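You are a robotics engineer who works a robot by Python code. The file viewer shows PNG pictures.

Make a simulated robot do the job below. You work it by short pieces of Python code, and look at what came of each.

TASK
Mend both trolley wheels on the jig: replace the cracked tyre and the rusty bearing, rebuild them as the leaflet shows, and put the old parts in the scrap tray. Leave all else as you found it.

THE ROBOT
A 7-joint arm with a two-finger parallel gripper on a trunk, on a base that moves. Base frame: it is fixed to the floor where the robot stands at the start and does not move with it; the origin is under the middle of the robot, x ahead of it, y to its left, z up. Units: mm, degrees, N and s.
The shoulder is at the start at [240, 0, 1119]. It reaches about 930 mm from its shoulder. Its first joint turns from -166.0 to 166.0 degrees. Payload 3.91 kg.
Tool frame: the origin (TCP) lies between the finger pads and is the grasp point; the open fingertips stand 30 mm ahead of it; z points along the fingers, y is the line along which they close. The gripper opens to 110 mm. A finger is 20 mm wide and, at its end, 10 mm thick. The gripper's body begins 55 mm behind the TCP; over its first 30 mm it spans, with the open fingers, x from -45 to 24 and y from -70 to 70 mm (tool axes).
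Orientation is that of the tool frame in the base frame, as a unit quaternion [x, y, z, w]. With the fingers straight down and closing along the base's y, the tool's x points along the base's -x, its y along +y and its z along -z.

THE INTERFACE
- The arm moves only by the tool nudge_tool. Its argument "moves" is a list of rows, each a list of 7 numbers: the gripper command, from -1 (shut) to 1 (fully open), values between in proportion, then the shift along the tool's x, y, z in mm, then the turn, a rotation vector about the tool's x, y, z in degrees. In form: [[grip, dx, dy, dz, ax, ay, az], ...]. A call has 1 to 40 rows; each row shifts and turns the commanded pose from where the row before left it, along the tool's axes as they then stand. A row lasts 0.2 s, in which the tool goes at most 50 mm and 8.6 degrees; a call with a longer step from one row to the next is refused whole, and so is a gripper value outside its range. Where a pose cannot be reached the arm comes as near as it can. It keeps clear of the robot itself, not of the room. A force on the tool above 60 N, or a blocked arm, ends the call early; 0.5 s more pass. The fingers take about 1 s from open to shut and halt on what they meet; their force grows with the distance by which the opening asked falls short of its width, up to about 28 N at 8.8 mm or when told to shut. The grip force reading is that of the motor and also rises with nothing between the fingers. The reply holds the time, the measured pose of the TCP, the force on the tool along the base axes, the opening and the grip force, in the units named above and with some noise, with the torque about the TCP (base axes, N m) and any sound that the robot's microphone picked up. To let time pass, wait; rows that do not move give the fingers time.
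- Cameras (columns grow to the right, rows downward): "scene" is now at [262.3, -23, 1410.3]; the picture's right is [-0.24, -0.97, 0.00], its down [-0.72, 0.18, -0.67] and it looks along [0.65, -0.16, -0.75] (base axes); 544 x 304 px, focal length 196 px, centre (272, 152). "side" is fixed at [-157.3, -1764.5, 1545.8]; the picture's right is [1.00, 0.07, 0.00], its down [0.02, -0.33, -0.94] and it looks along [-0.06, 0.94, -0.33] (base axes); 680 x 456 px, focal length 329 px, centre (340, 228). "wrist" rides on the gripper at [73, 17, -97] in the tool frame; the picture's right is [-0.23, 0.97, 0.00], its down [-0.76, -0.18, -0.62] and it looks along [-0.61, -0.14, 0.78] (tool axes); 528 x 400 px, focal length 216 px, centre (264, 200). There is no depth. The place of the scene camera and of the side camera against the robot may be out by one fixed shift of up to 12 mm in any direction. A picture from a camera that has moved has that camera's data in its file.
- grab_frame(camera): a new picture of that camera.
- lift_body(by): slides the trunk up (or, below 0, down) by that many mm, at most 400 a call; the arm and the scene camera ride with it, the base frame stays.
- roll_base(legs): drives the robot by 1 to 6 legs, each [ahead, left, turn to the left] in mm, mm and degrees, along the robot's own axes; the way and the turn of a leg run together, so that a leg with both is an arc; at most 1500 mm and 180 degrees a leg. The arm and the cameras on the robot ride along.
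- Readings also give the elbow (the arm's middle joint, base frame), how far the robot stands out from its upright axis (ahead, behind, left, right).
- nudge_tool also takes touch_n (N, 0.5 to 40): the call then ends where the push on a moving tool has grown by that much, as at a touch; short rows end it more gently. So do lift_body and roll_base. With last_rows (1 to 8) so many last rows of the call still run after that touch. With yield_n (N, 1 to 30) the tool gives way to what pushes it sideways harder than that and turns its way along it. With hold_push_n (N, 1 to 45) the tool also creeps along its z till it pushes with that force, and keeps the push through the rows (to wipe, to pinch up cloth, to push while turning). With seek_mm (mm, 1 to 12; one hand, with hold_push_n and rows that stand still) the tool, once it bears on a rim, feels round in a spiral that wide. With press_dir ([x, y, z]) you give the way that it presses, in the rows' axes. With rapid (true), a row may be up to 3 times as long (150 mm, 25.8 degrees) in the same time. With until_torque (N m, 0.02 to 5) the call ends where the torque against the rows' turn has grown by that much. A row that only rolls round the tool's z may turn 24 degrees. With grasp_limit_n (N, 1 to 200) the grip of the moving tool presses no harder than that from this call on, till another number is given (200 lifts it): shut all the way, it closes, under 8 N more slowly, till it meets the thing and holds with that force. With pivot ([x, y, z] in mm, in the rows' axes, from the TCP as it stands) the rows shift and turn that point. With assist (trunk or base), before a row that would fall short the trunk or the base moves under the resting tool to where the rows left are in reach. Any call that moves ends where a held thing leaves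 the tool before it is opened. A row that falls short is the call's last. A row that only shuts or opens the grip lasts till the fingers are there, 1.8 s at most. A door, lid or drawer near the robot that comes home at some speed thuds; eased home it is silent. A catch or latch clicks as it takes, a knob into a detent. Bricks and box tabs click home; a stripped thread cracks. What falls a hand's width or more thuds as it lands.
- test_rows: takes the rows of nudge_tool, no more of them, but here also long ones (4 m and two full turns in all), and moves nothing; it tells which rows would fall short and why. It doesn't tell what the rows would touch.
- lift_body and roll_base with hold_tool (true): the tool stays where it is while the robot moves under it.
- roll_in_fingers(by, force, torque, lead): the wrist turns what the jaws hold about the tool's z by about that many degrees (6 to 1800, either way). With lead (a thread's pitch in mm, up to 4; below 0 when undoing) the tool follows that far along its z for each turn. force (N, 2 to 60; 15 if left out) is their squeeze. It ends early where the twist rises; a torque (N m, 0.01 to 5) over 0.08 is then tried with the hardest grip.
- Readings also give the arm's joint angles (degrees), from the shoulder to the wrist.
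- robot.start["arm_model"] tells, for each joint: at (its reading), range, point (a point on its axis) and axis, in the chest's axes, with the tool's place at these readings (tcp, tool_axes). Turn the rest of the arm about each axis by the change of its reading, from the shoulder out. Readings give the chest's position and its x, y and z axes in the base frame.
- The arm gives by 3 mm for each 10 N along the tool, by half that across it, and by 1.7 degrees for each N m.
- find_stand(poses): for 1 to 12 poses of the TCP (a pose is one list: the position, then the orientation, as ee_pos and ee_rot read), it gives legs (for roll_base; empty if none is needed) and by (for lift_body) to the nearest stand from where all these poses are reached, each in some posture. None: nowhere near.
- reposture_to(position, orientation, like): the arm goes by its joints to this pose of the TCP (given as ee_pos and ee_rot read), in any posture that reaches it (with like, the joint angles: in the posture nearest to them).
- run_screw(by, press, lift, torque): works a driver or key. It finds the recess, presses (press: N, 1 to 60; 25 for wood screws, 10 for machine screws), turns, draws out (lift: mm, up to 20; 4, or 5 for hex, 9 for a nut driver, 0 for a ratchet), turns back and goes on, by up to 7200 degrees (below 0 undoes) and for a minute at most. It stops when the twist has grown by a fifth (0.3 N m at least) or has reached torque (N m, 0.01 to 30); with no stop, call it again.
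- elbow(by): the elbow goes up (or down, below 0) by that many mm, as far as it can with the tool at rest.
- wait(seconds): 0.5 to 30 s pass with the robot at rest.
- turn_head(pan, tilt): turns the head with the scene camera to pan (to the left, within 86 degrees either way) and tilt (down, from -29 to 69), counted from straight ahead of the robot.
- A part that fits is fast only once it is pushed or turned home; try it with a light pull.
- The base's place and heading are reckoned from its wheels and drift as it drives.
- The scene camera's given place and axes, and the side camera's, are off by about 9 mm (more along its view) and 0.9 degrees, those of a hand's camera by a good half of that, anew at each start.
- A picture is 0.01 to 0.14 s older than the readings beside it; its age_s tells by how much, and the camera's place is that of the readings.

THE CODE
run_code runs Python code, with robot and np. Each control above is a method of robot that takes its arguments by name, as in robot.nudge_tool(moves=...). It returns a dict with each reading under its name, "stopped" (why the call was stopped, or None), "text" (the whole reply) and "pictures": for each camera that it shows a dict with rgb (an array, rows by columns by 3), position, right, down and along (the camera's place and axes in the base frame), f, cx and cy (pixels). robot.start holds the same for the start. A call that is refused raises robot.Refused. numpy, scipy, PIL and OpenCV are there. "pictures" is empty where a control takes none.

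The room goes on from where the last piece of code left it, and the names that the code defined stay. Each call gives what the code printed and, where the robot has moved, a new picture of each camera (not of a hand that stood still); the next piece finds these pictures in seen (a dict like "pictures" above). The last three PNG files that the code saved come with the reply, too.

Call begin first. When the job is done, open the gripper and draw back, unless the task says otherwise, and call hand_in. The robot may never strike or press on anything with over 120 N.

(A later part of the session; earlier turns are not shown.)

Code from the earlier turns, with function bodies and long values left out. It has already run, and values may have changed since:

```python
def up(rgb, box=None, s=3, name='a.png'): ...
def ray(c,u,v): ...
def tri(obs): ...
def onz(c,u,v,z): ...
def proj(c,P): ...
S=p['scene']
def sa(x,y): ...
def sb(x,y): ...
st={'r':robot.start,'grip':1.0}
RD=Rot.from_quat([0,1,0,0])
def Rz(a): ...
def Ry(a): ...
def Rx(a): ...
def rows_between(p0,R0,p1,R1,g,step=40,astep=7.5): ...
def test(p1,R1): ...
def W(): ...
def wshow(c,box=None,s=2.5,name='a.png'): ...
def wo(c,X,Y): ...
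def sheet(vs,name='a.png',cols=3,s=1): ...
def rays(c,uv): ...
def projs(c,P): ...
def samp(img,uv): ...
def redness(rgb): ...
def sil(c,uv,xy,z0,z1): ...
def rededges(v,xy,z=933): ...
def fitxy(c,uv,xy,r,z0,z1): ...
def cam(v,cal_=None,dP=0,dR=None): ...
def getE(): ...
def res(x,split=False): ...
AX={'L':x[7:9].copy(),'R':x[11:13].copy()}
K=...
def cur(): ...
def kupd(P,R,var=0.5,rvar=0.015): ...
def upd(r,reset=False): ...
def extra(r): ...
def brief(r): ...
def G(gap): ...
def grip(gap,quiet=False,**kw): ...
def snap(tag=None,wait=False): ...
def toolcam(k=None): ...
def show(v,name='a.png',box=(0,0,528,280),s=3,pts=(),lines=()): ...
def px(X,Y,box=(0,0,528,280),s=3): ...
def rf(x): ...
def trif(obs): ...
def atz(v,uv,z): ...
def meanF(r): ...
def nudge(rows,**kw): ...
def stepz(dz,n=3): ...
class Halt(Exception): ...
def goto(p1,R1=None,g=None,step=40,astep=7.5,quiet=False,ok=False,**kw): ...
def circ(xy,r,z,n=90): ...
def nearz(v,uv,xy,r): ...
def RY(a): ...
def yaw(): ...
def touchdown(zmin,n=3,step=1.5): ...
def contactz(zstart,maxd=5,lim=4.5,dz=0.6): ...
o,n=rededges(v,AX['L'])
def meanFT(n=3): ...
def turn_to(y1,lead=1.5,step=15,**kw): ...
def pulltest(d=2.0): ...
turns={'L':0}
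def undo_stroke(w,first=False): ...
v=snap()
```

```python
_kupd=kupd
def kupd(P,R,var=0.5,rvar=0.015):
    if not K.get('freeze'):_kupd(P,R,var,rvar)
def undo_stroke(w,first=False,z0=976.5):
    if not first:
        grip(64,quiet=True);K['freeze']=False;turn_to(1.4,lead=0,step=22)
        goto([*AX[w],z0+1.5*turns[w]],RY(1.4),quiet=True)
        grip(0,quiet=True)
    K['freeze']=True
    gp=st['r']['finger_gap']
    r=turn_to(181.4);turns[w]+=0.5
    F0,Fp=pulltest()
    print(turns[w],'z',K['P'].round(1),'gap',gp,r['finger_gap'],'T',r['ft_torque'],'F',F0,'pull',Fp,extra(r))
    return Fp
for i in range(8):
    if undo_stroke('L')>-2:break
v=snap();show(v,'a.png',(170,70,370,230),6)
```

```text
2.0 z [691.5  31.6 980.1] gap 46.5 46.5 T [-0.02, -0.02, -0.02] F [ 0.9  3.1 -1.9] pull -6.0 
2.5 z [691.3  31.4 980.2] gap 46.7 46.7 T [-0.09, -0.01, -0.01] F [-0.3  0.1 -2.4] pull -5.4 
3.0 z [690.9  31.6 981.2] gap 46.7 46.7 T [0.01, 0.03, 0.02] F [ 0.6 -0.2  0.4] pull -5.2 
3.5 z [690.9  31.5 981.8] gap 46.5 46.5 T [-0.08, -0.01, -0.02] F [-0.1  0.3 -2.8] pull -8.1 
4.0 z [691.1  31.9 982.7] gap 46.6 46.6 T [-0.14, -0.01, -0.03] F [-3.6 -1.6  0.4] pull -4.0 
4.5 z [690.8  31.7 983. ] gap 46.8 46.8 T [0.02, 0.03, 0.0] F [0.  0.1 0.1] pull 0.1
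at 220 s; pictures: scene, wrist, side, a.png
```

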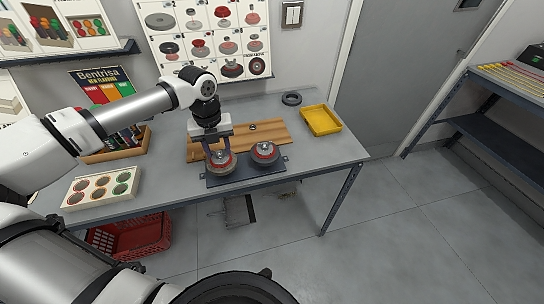

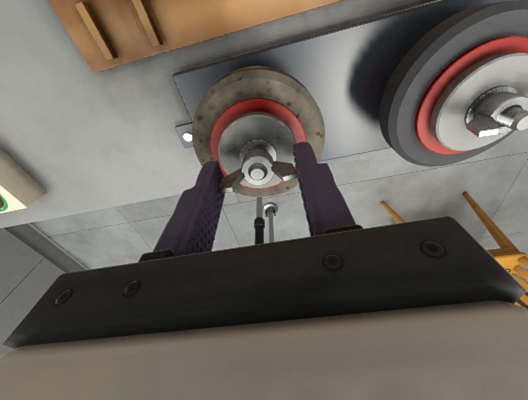

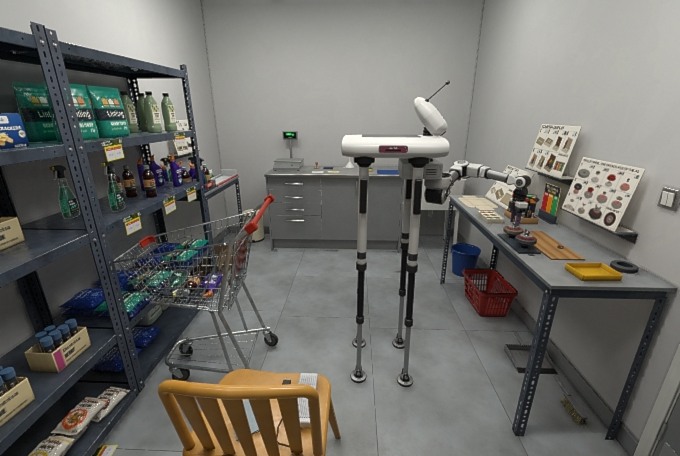

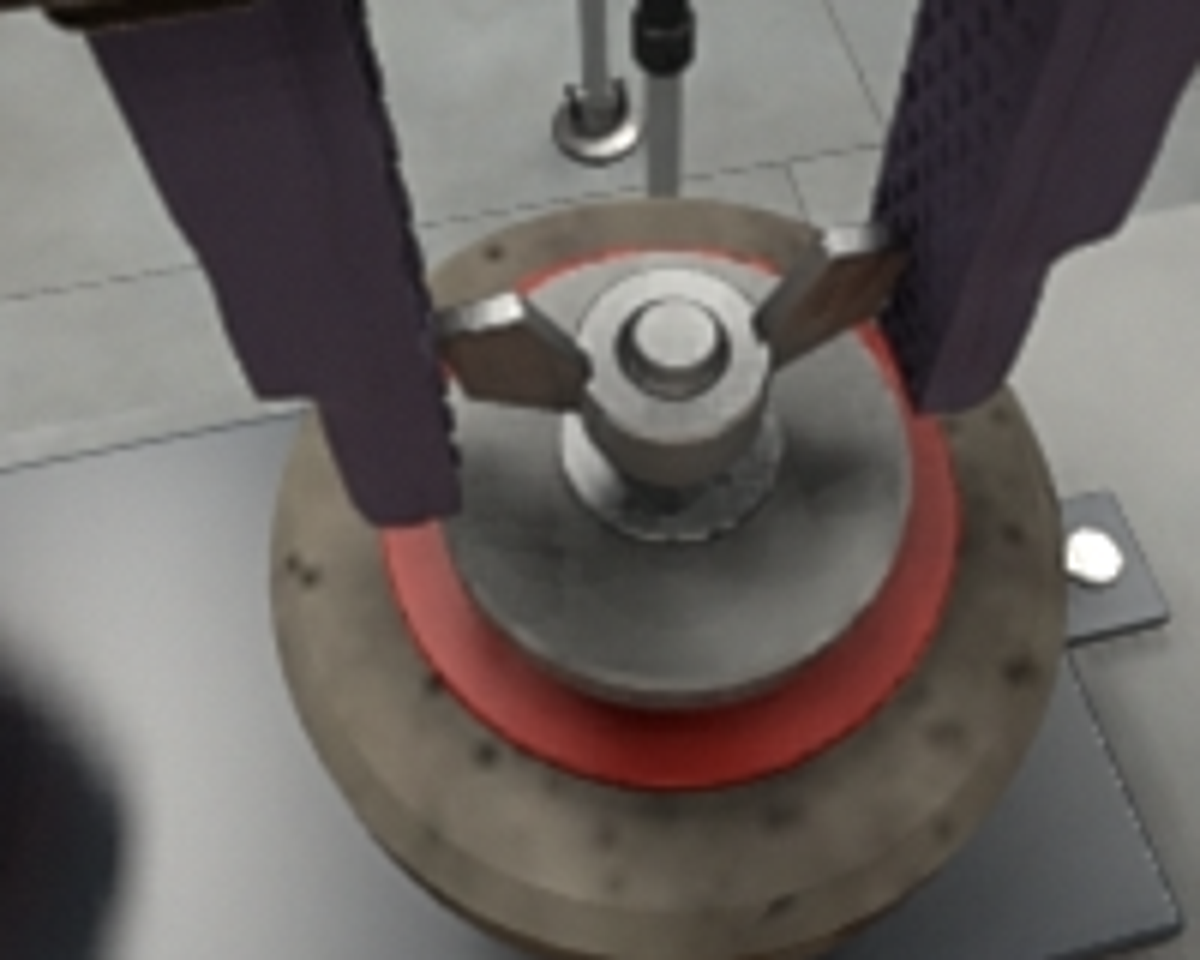

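```python
print(onz(S,150,130,900).round(),onz(S,145,152,900).round())
goto(K['P']+[0,0,20],step=3);K['freeze']=False
goto(K['P']+[0,0,25],step=10)
v=snap();show(v,'a.png',(170,70,370,230),6)
NUT=np.array([885.,90.])
goto([800,60,1030],RY(91.4),step=25)
goto([*NUT,1000],RY(1.4),step=25)
goto([*NUT,912],step=20)
print(contactz(905,8,lim=2.5))
v=snap();show(v,'b.png',(170,70,370,230),6)
```

```text
[931. 299. 900.] [813. 297. 900.]
t 222.0 est [ 690.8   31.7 1003. ] rd [692.0, 32.1, 1003.7] rpy [  -0.1    0.1 -178.6] F [0.1, 0.1, -0.2] T [0.02, 0.03, 0.03] gap 46.8 gf 28.3 
t 223.0 est [ 691.1   31.3 1028.5] rd [691.4, 30.9, 1028.8] rpy [  -0.    -0.3 -178.6] F [0.2, 1.5, -1.2] T [0.0, 0.0, 0.02] gap 46.8 gf 27.8 
t 226.0 est [ 799.4   60.2 1030.2] rd [798.9, 60.3, 1030.4] rpy [-0.2 -0.1 91.4] F [0.2, -0.1, 0.5] T [-0.02, -0.02, 0.03] gap 46.8 gf 27.9 
t 229.0 est [ 884.8   90.8 1000. ] rd [884.6, 91.5, 1000.0] rpy [0.  0.  1.5] F [0.3, 0.4, -0.8] T [0.02, 0.01, -0.02] gap 46.8 gf 27.9 
t 230.7 est [885.3  89.3 912.2] rd [885.7, 88.5, 912.5] rpy [0.  0.  1.4] F [-0.3, -0.8, -0.1] T [0.0, 0.0, -0.05] gap 46.8 gf 28.2 
[(np.float64(904.7), np.float64(-0.3)), (np.float64(904.1), np.float64(-0.4)), (np.float64(903.6), np.float64(-0.5)), (np.float64(903.0), np.float64(-0.4)), (np.float64(902.2), np.float64(-0.3)), (np.float64(901.6), np.float64(-0.2)), (np.float64(901.1), np.float64(1.4)), (np.float64(900.5), np.float64(2.4)), (np.float64(899.9), np.float64(4.4))]
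901.6912318809588
at 239 s; pictures: scene, wrist, side, a.png, b.png
```

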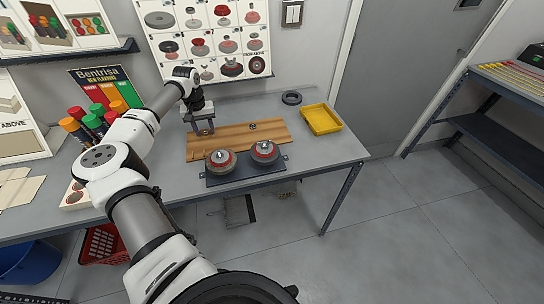

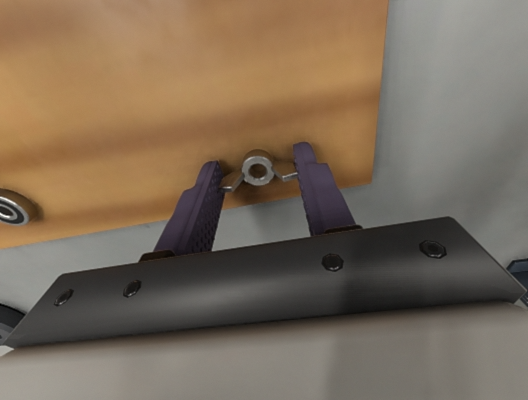

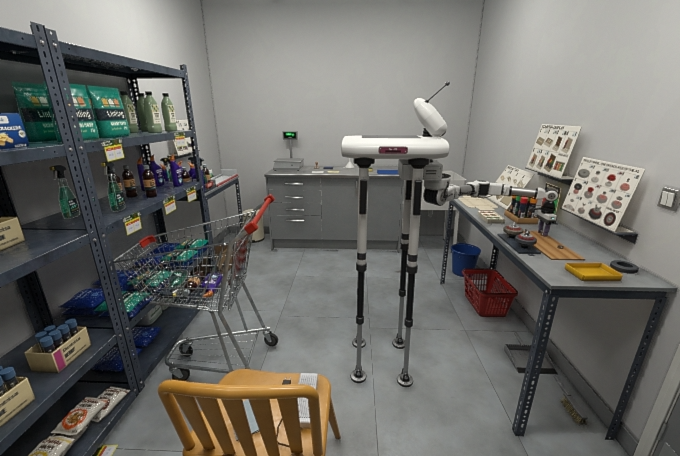

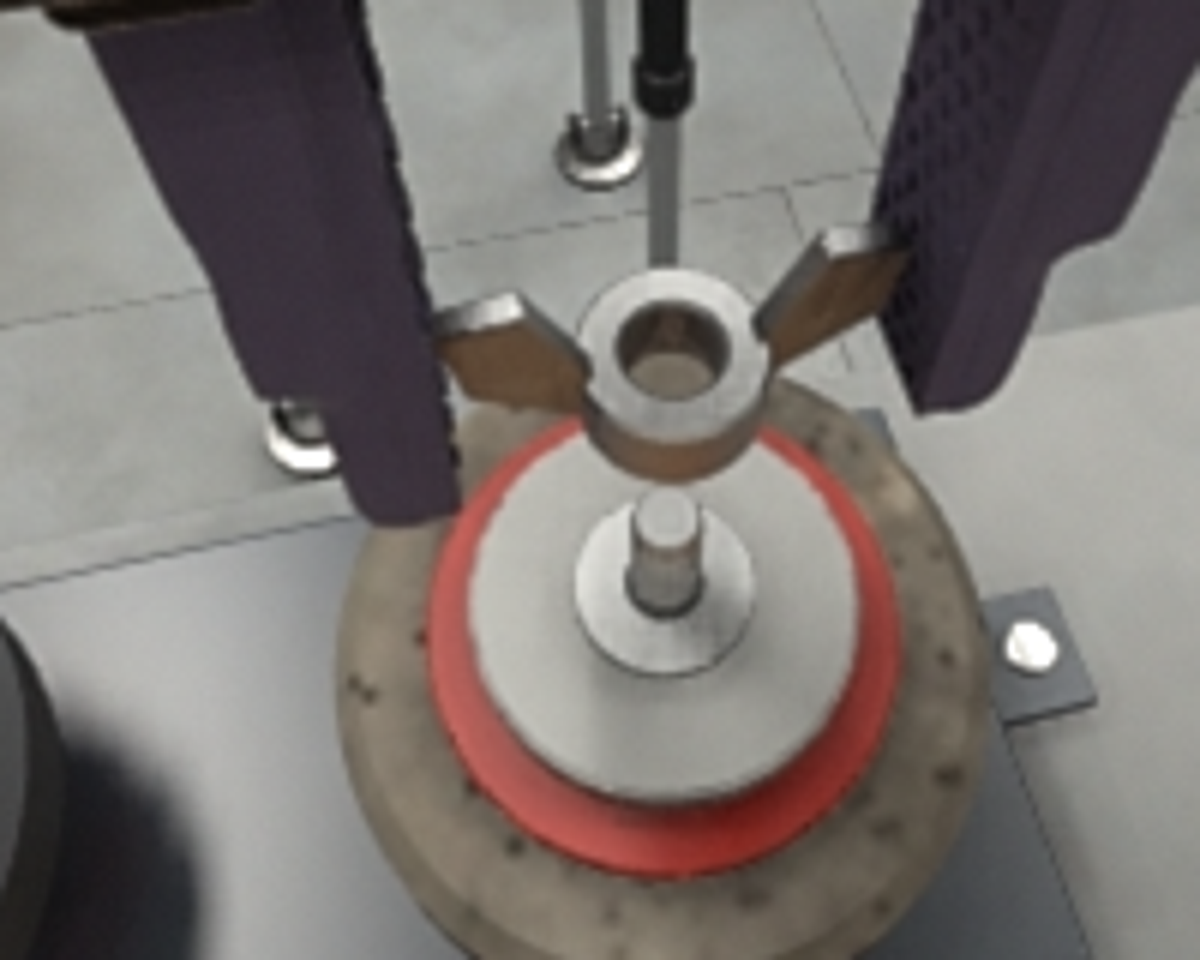

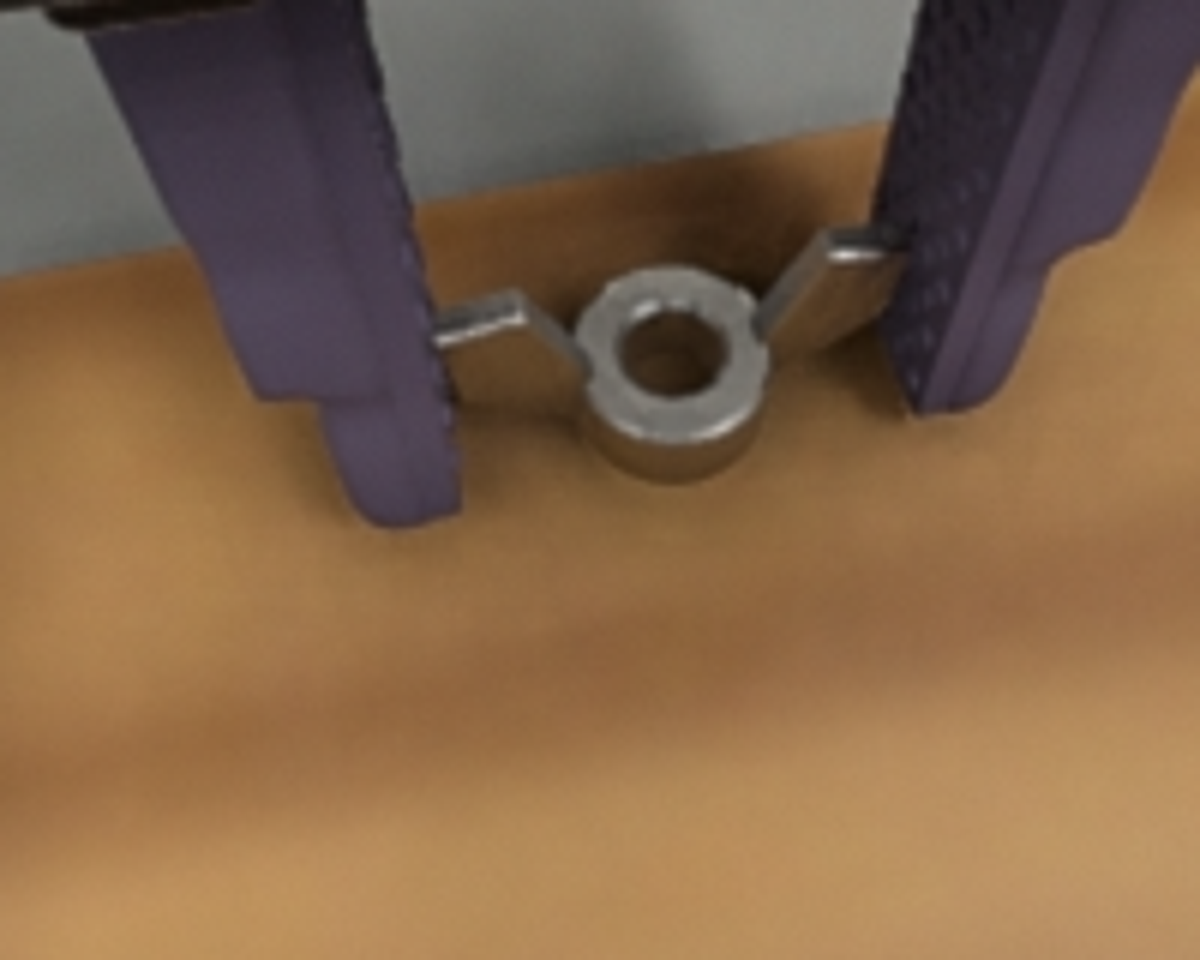

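```python
stepz(1.4);park={'nutL':(K['P'].copy(),yaw())}
grip(62)
v=snap();park['nutL_img']=v;show(v,'a.png',(170,70,370,230),6)
goto(K['P']+[0,0,30],step=10)
goto([*NUT,1020]);goto([*AX['L'],1020],RY(1.4),g=G(36))
goto([*AX['L'],978],step=15)
zc=contactz(972,5,lim=2.0);print(zc)
goto([*K['P'][:2],zc+0.15],quiet=True);print(meanFT())
K['freeze']=True
grip(0)
v=snap();show(v,'b.png',(170,70,370,230),6)
print(stepz(3),stepz(3),st['r']['finger_gap'])
v=snap();show(v,'c.png',(170,70,370,230),6)
```

```text
t 241.3 est [885.7  89.1 901.5] rd [885.9, 90.2, 900.6] rpy [0.  0.  1.3] F [-0.1, 0.4, -0.1] T [0.0, -0.03, 0.0] gap 61.6 gf 0.1 mean force: [0.19, 0.01, 1.19]
t 242.3 est [885.6  89.2 931.3] rd [885.8, 89.3, 931.3] rpy [0.  0.  1.3] F [-0.1, 0.4, 0.1] T [0.01, 0.01, -0.01] gap 61.6 gf 0.1 
t 243.3 est [ 885.1   89.9 1019.6] rd [885.4, 89.6, 1018.8] rpy [0.  0.  1.3] F [1.0, -1.0, 0.1] T [-0.02, 0.01, 0.0] gap 61.6 gf 0.1 
t 245.0 est [ 690.8   31.5 1020.7] rd [690.6, 31.5, 1021.3] rpy [ 0.1 -0.1  1.4] F [-0.7, 0.4, -0.2] T [-0.02, 0.0, 0.0] gap 35.7 gf 0.1 
t 246.2 est [691.2  31.7 978.1] rd [691.5, 31.8, 978.3] rpy [0.  0.  1.5] F [-0.6, 0.7, -0.3] T [-0.01, -0.01, 0.02] gap 35.7 gf 0.1 
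[(np.float64(971.2), np.float64(0.2)), (np.float64(970.6), np.float64(-0.2)), (np.float64(970.1), np.float64(0.1)), (np.float64(969.7), np.float64(1.0)), (np.float64(969.1), np.float64(0.9)), (np.float64(968.5), np.float64(2.9))]
969.645348485411
(array([-0.06, -0.11,  0.23]), array([ 0.02, -0.04, -0.01]))
t 254.5 est [691.2  31.4 969.8] rd [690.6, 30.7, 970.3] rpy [0.  0.1 1.6] F [-0.5, 0.2, 1.0] T [0.0, 0.03, 0.01] gap 25.1 gf 28.1 mean force: [0.03, 0.19, 0.15]
[ 0.09 -0.05  0.33] [-0.33 -0.29  0.22] 25.1
at 256 s; pictures: scene, wrist, side, a.png, b.png, c.png
```

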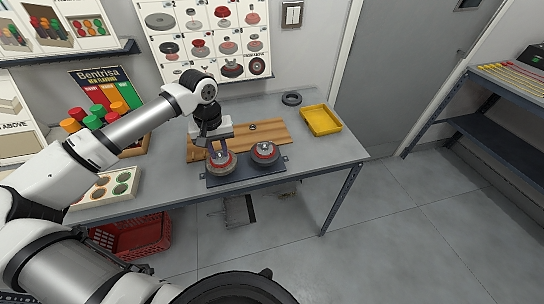

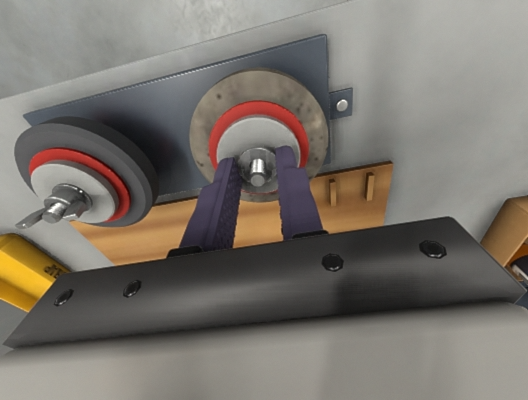

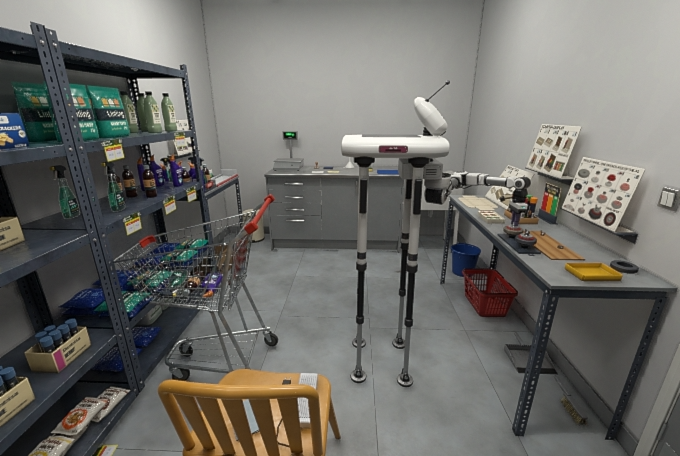

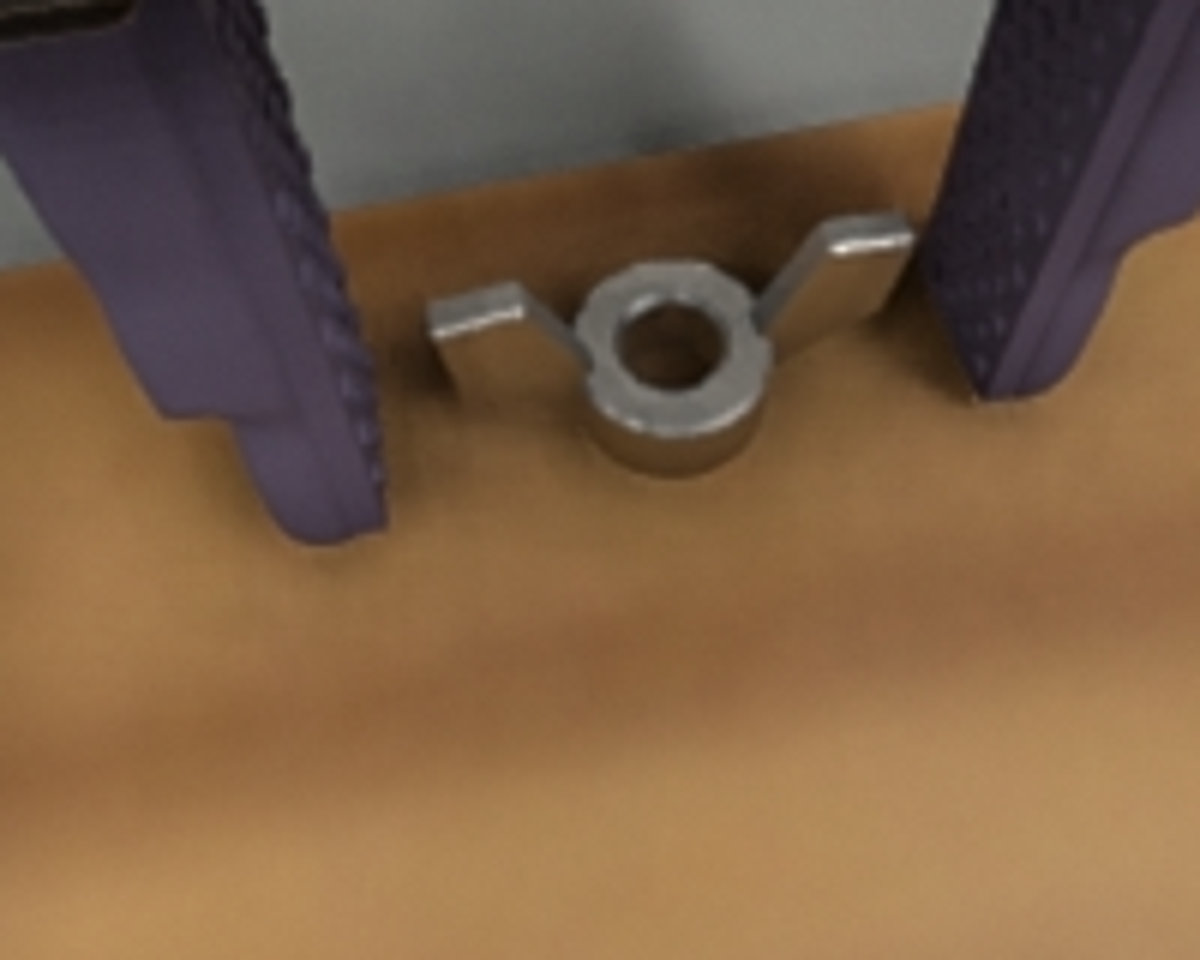

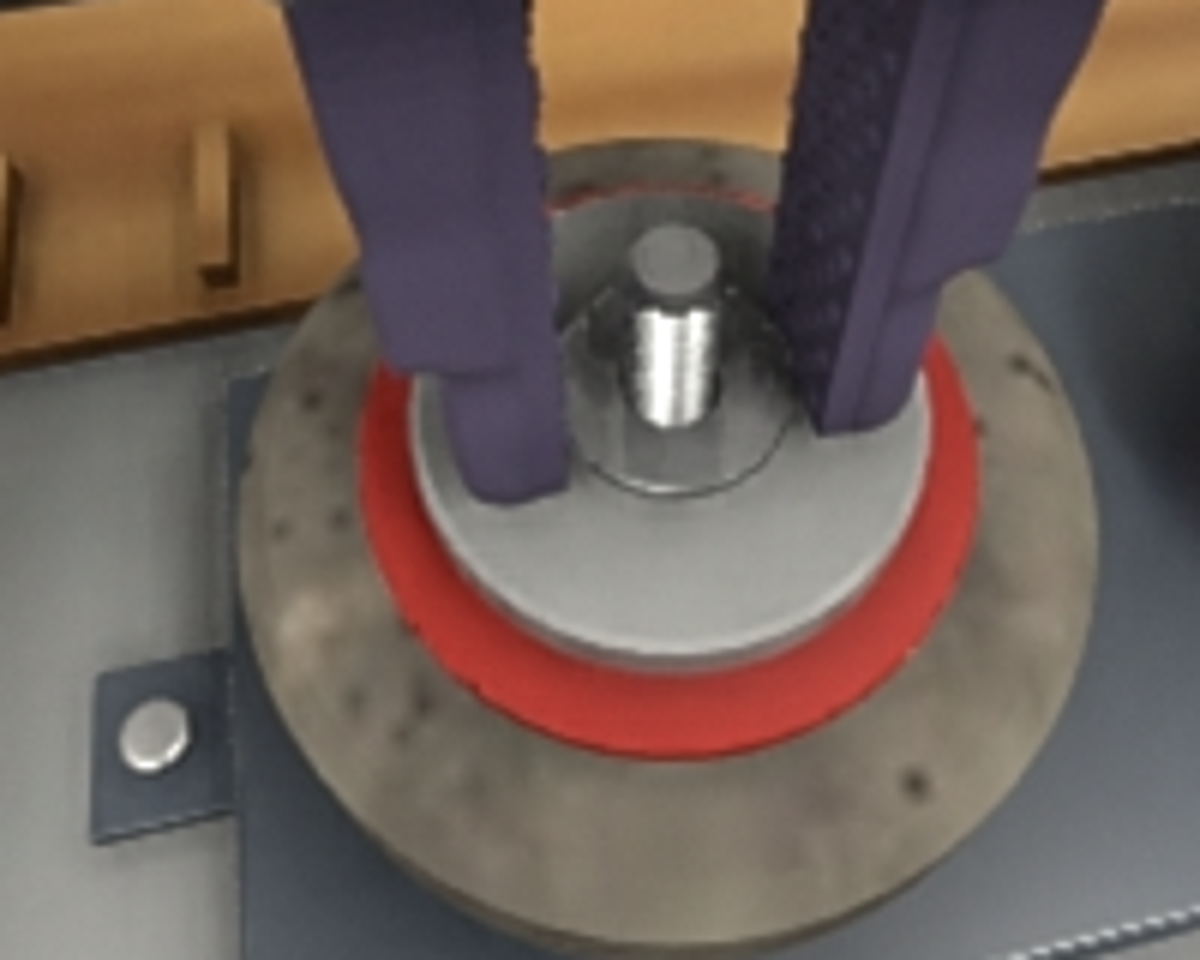

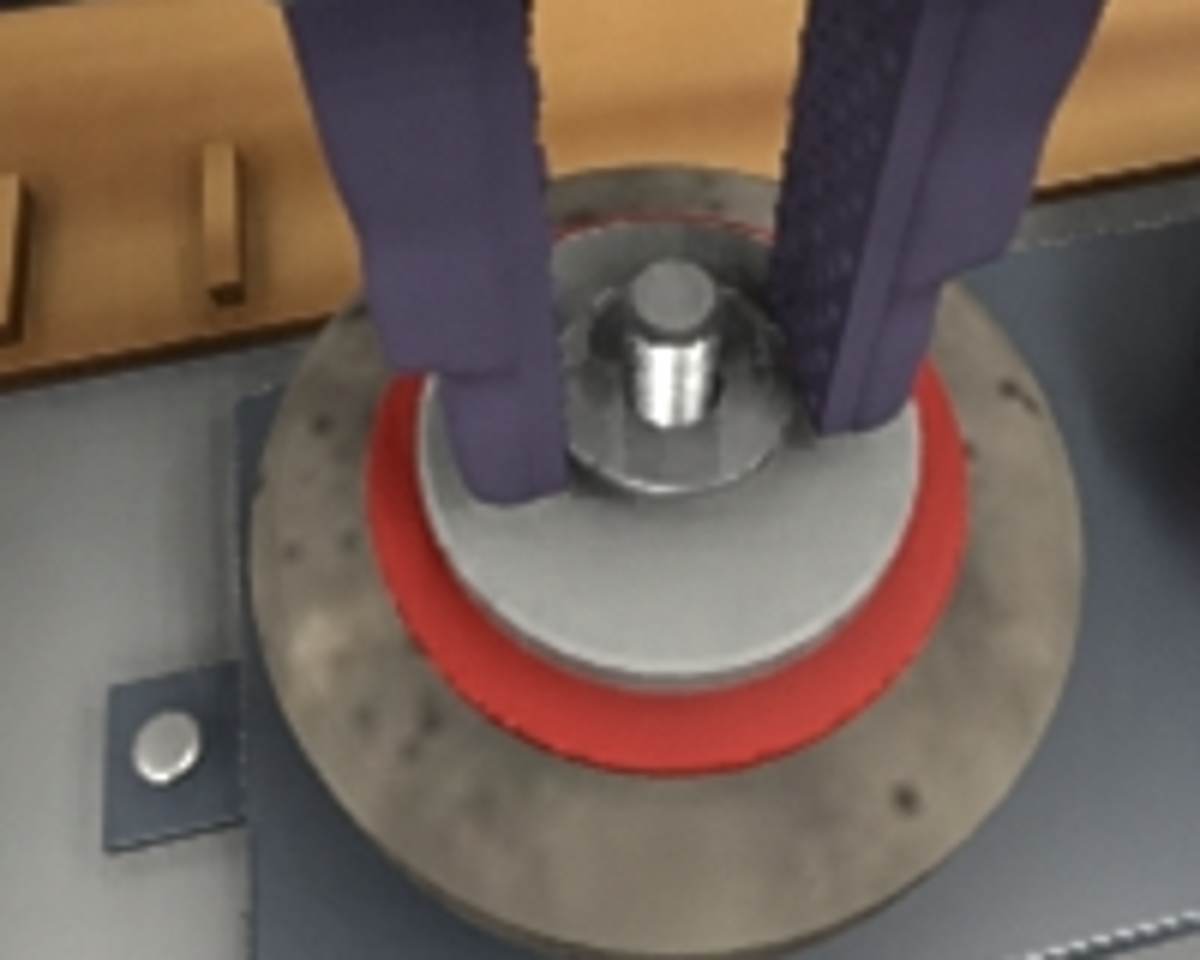

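```python
goto(K['P']+[0,0,24],step=3);K['freeze']=False
goto(K['P']+[0,0,15],step=5)
v=snap();show(v,'a.png',(170,70,370,230),6)
WAS=np.array([835.,90.])
goto([*WAS,1005],RY(1.4),step=15)
goto([*WAS,906],step=15)
zc=contactz(900.5,6,lim=2.0);print(zc,st['r']['finger_gap'])
goto([*K['P'][:2],zc+0.1],quiet=True);park['wasL']=(K['P'].copy(),yaw())
grip(36)
v=snap();park['wasL_img']=v;show(v,'b.png',(170,70,370,230),6)
goto(K['P']+[0,0,20],step=10)
goto([*WAS,1015]);goto([*AX['L'],1015],RY(1.4),g=G(68))
v=snap();show(v,'c.png',(170,70,370,230),6)
```

```text
t 258.2 est [691.2  31.4 999.8] rd [691.6, 31.7, 1000.0] rpy [0.  0.1 1.6] F [0.6, 0.3, 0.3] T [-0.04, -0.03, 0.01] gap 25.1 gf 28.1 
t 259.2 est [ 691.2   31.2 1014.6] rd [691.1, 30.4, 1013.9] rpy [0.  0.1 1.7] F [0.1, -0.4, -0.8] T [0.01, 0.0, 0.01] gap 25.1 gf 28.1 
t 261.8 est [ 836.    90.2 1004.8] rd [837.3, 90.5, 1004.5] rpy [0.  0.1 1.3] F [-0.2, 0.2, 0.6] T [-0.02, 0.05, -0.02] gap 25.1 gf 28.4 
t 263.6 est [834.8  90.  906.3] rd [834.6, 89.9, 906.7] rpy [0.  0.1 1.3] F [-0.8, -0.7, -0.4] T [0.0, -0.03, -0.04] gap 25.1 gf 27.7 
[(np.float64(899.9), np.float64(0.0)), (np.float64(899.4), np.float64(0.0)), (np.float64(898.9), np.float64(-0.5)), (np.float64(898.3), np.float64(-0.3)), (np.float64(897.7), np.float64(1.7)), (np.float64(897.1), np.float64(1.5)), (np.float64(896.5), np.float64(4.4))]
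898.337609514871 25.1
t 272.1 est [834.7  89.7 898.4] rd [834.9, 89.0, 898.1] rpy [0.  0.1 1.3] F [1.0, 0.0, -0.7] T [-0.04, -0.01, 0.0] gap 35.8 gf 0.0 mean force: [0.24, 0.24, 0.07]
t 272.9 est [834.4  89.7 918.4] rd [833.4, 89.2, 918.4] rpy [0.  0.1 1.3] F [-0.3, 0.3, 0.5] T [0.0, -0.02, 0.01] gap 35.8 gf 0.1 
t 273.9 est [ 834.9   90.1 1015.1] rd [834.8, 90.4, 1015.2] rpy [0.  0.1 1.3] F [0.7, -0.7, -0.4] T [0.0, 0.0, -0.01] gap 35.8 gf 0.1 
t 275.1 est [ 691.5   32.2 1014.5] rd [692.0, 32.8, 1013.9] rpy [ 0.1 -0.   1.3] F [-0.4, -0.1, 0.4] T [0.0, -0.03, 0.0] gap 67.8 gf 0.0
at 275 s; pictures: scene, wrist, side, a.png, b.png, c.png
```

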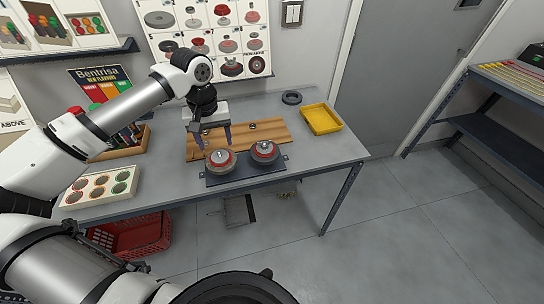

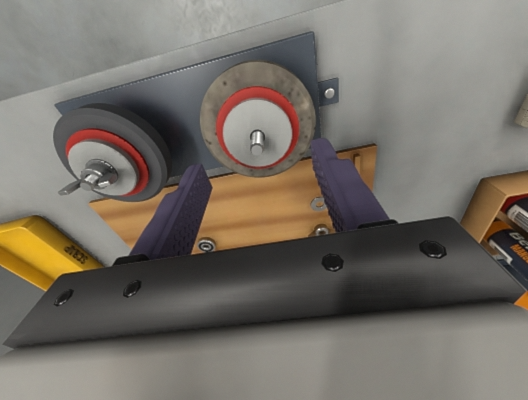

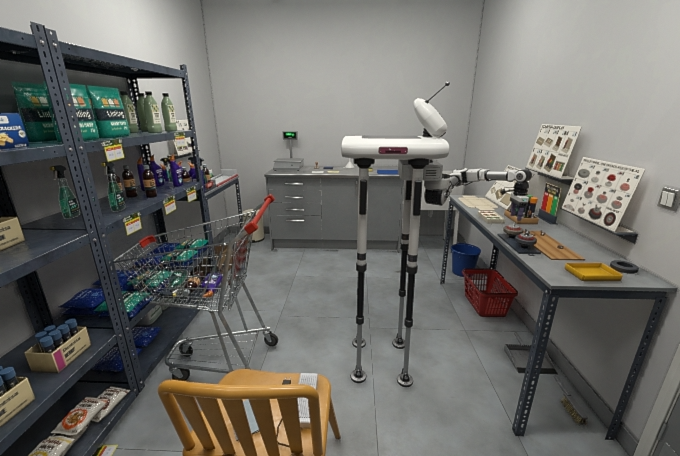

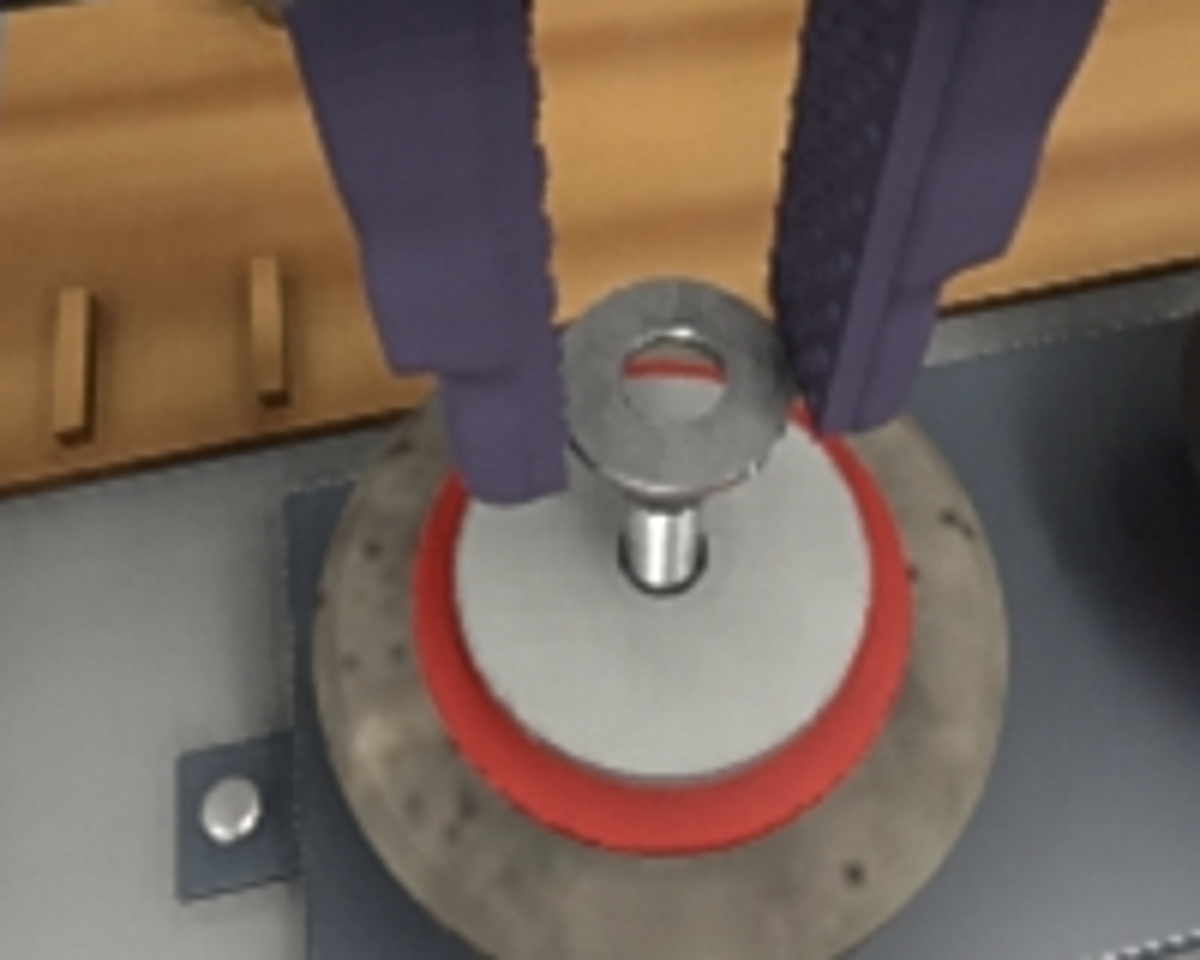

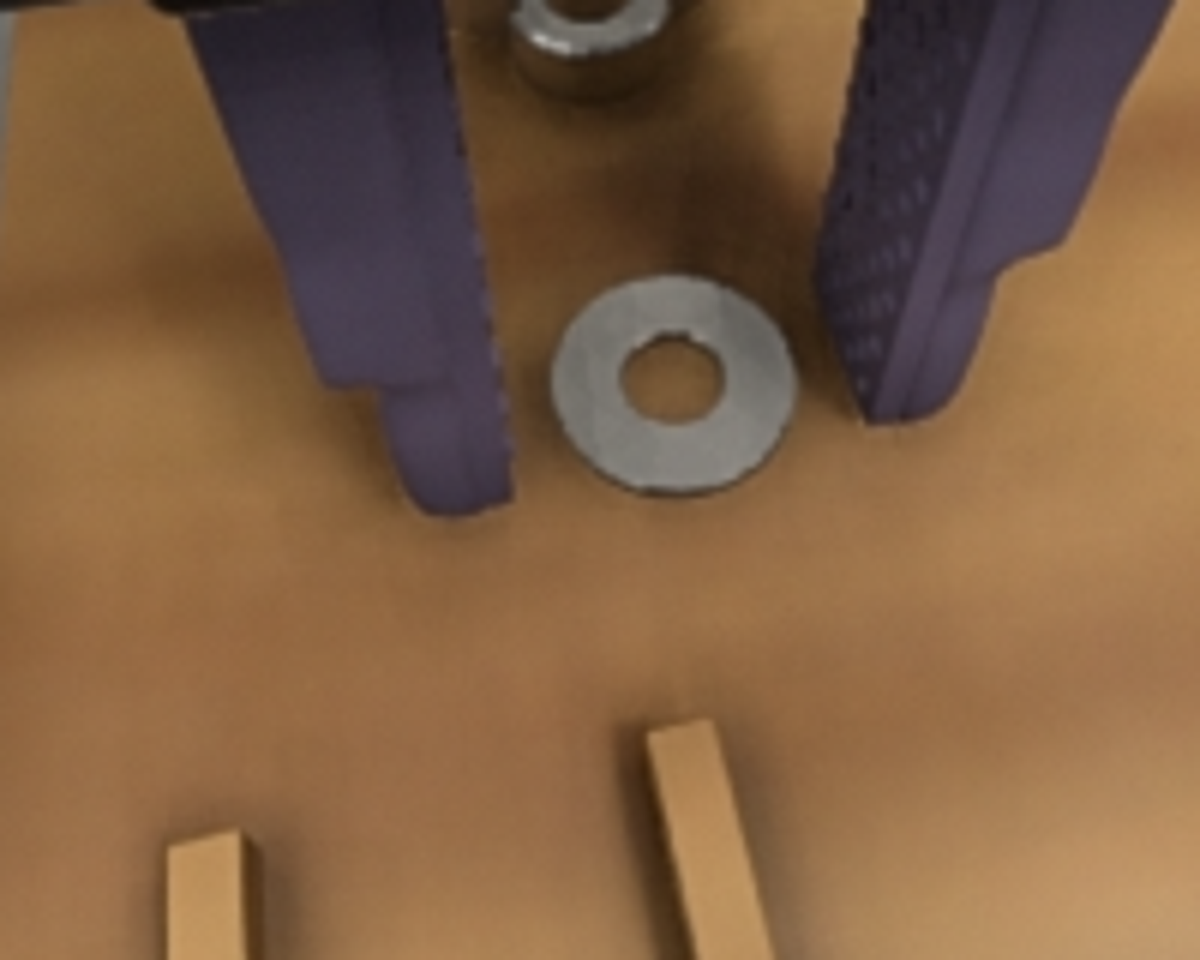

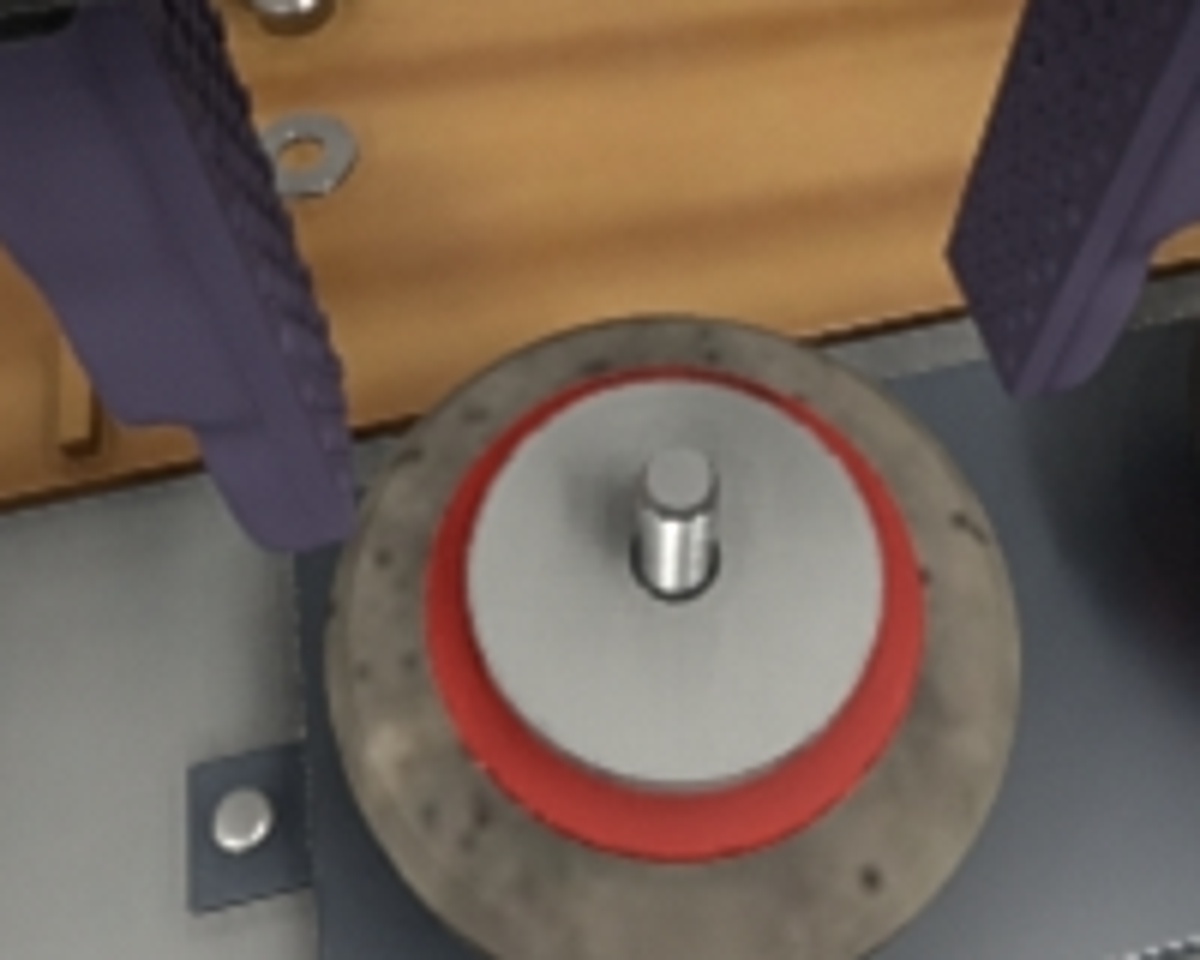

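```python
goto([*AX['L'],972],g=G(63),step=15)
zf=contactz(964.5,6,lim=2.0);print(zf)
goto([*K['P'][:2],zf+2.2],quiet=True);K['freeze']=True
grip(0)
v=snap();show(v,'a.png',(170,70,370,230),6)
print(stepz(3),stepz(3),st['r']['finger_gap'])
goto(K['P']+[0,0,30],step=3);K['freeze']=False
goto(K['P']+[0,0,15],step=5)
v=snap();show(v,'b.png',(170,70,370,230),6)
GRD=np.array([875.,0.])
goto([*GRD,1015],RY(1.4),step=20)
goto([*GRD,906],step=15)
zc=contactz(901,6,lim=2.0);print(zc,st['r']['finger_gap'])
goto([*K['P'][:2],zc+0.1],quiet=True);park['grdL']=(K['P'].copy(),yaw())
grip(68)
v=snap();park['grdL_img']=v
goto(K['P']+[0,0,20],step=10)
goto([*GRD,1015]);goto([*AX['L'],1010],RY(1.4),g=G(84))
v=snap();show(v,'c.png',(170,70,370,230),6)
```

```text
t 276.2 est [691.2  31.3 971.9] rd [691.5, 30.9, 971.8] rpy [ 0.  -0.   1.3] F [-0.5, -0.5, 0.2] T [-0.02, 0.01, 0.02] gap 63.2 gf 0.1 
[(np.float64(963.9), np.float64(-0.1)), (np.float64(963.3), np.float64(0.1)), (np.float64(962.6), np.float64(0.0)), (np.float64(962.0), np.float64(0.0)), (np.float64(961.4), np.float64(0.3)), (np.float64(960.8), np.float64(-0.0)), (np.float64(960.2), np.float64(-0.5)), (np.float64(959.8), np.float64(1.3)), (np.float64(959.3), np.float64(2.6))]
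960.4283315707271
t 287.1 est [690.6  31.1 962.6] rd [689.5, 30.5, 962.0] rpy [0.  0.  1.3] F [0.2, 1.4, -0.4] T [0.02, 0.0, 0.01] gap 54.8 gf 28.1 mean force: [0.15, 0.23, -0.12]
[-0.01  0.37 -0.34] [ 0.3   0.09 -0.22] 54.8
t 291.3 est [690.6  31.1 998.6] rd [691.2, 31.2, 998.3] rpy [0.  0.  1.3] F [0.1, 0.1, 0.1] T [0.01, -0.01, 0.02] gap 54.8 gf 27.5 
t 292.2 est [ 690.7   31.1 1013.5] rd [691.1, 31.0, 1013.5] rpy [0.  0.  1.3] F [1.0, 0.1, 0.2] T [0.02, 0.0, 0.01] gap 54.8 gf 27.9 
t 294.7 est [ 874.4    0.  1014.5] rd [873.8, 0.1, 1013.9] rpy [0.1 0.1 1.3] F [-0.9, 0.2, -0.4] T [0.01, -0.06, 0.01] gap 54.8 gf 28.2 
t 296.7 est [875.   -0.5 905.9] rd [875.0, -1.1, 905.8] rpy [0.1 0.1 1.3] F [-0.6, 0.5, -0.6] T [-0.02, 0.03, 0.01] gap 54.8 gf 28.3 
[(np.float64(900.3), np.float64(-0.4)), (np.float64(899.8), np.float64(-0.3)), (np.float64(899.2), np.float64(-0.2)), (np.float64(898.7), np.float64(0.2)), (np.float64(898.1), np.float64(2.4))]
899.1596287610773 54.8
t 303.3 est [875.5  -0.3 899.3] rd [875.0, -0.2, 899.4] rpy [0.1 0.1 1.3] F [0.1, 0.0, -0.4] T [-0.01, -0.02, -0.01] gap 67.7 gf 0.0 mean force: [-0.1, -0.09, 0.29]
t 304.1 est [875.3  -0.2 919.3] rd [875.0, -0.4, 920.2] rpy [0.1 0.1 1.3] F [-0.1, -0.2, 0.2] T [-0.02, 0.02, -0.01] gap 67.7 gf 0.1 
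t 305.1 est [ 874.2   -0.1 1015.1] rd [872.8, -0.2, 1015.3] rpy [0.1 0.  1.3] F [0.4, -0.1, -0.2] T [0.02, -0.01, -0.04] gap 67.7 gf 0.1 
t 306.5 est [ 691.2   31.3 1010.5] rd [691.3, 31.1, 1010.9] rpy [-0.  -0.2  1.3] F [-0.3, 0.2, 0.2] T [0.0, -0.02, 0.03] gap 83.7 gf 0.1
at 306 s; pictures: scene, wrist, side, a.png, b.png, c.png
```

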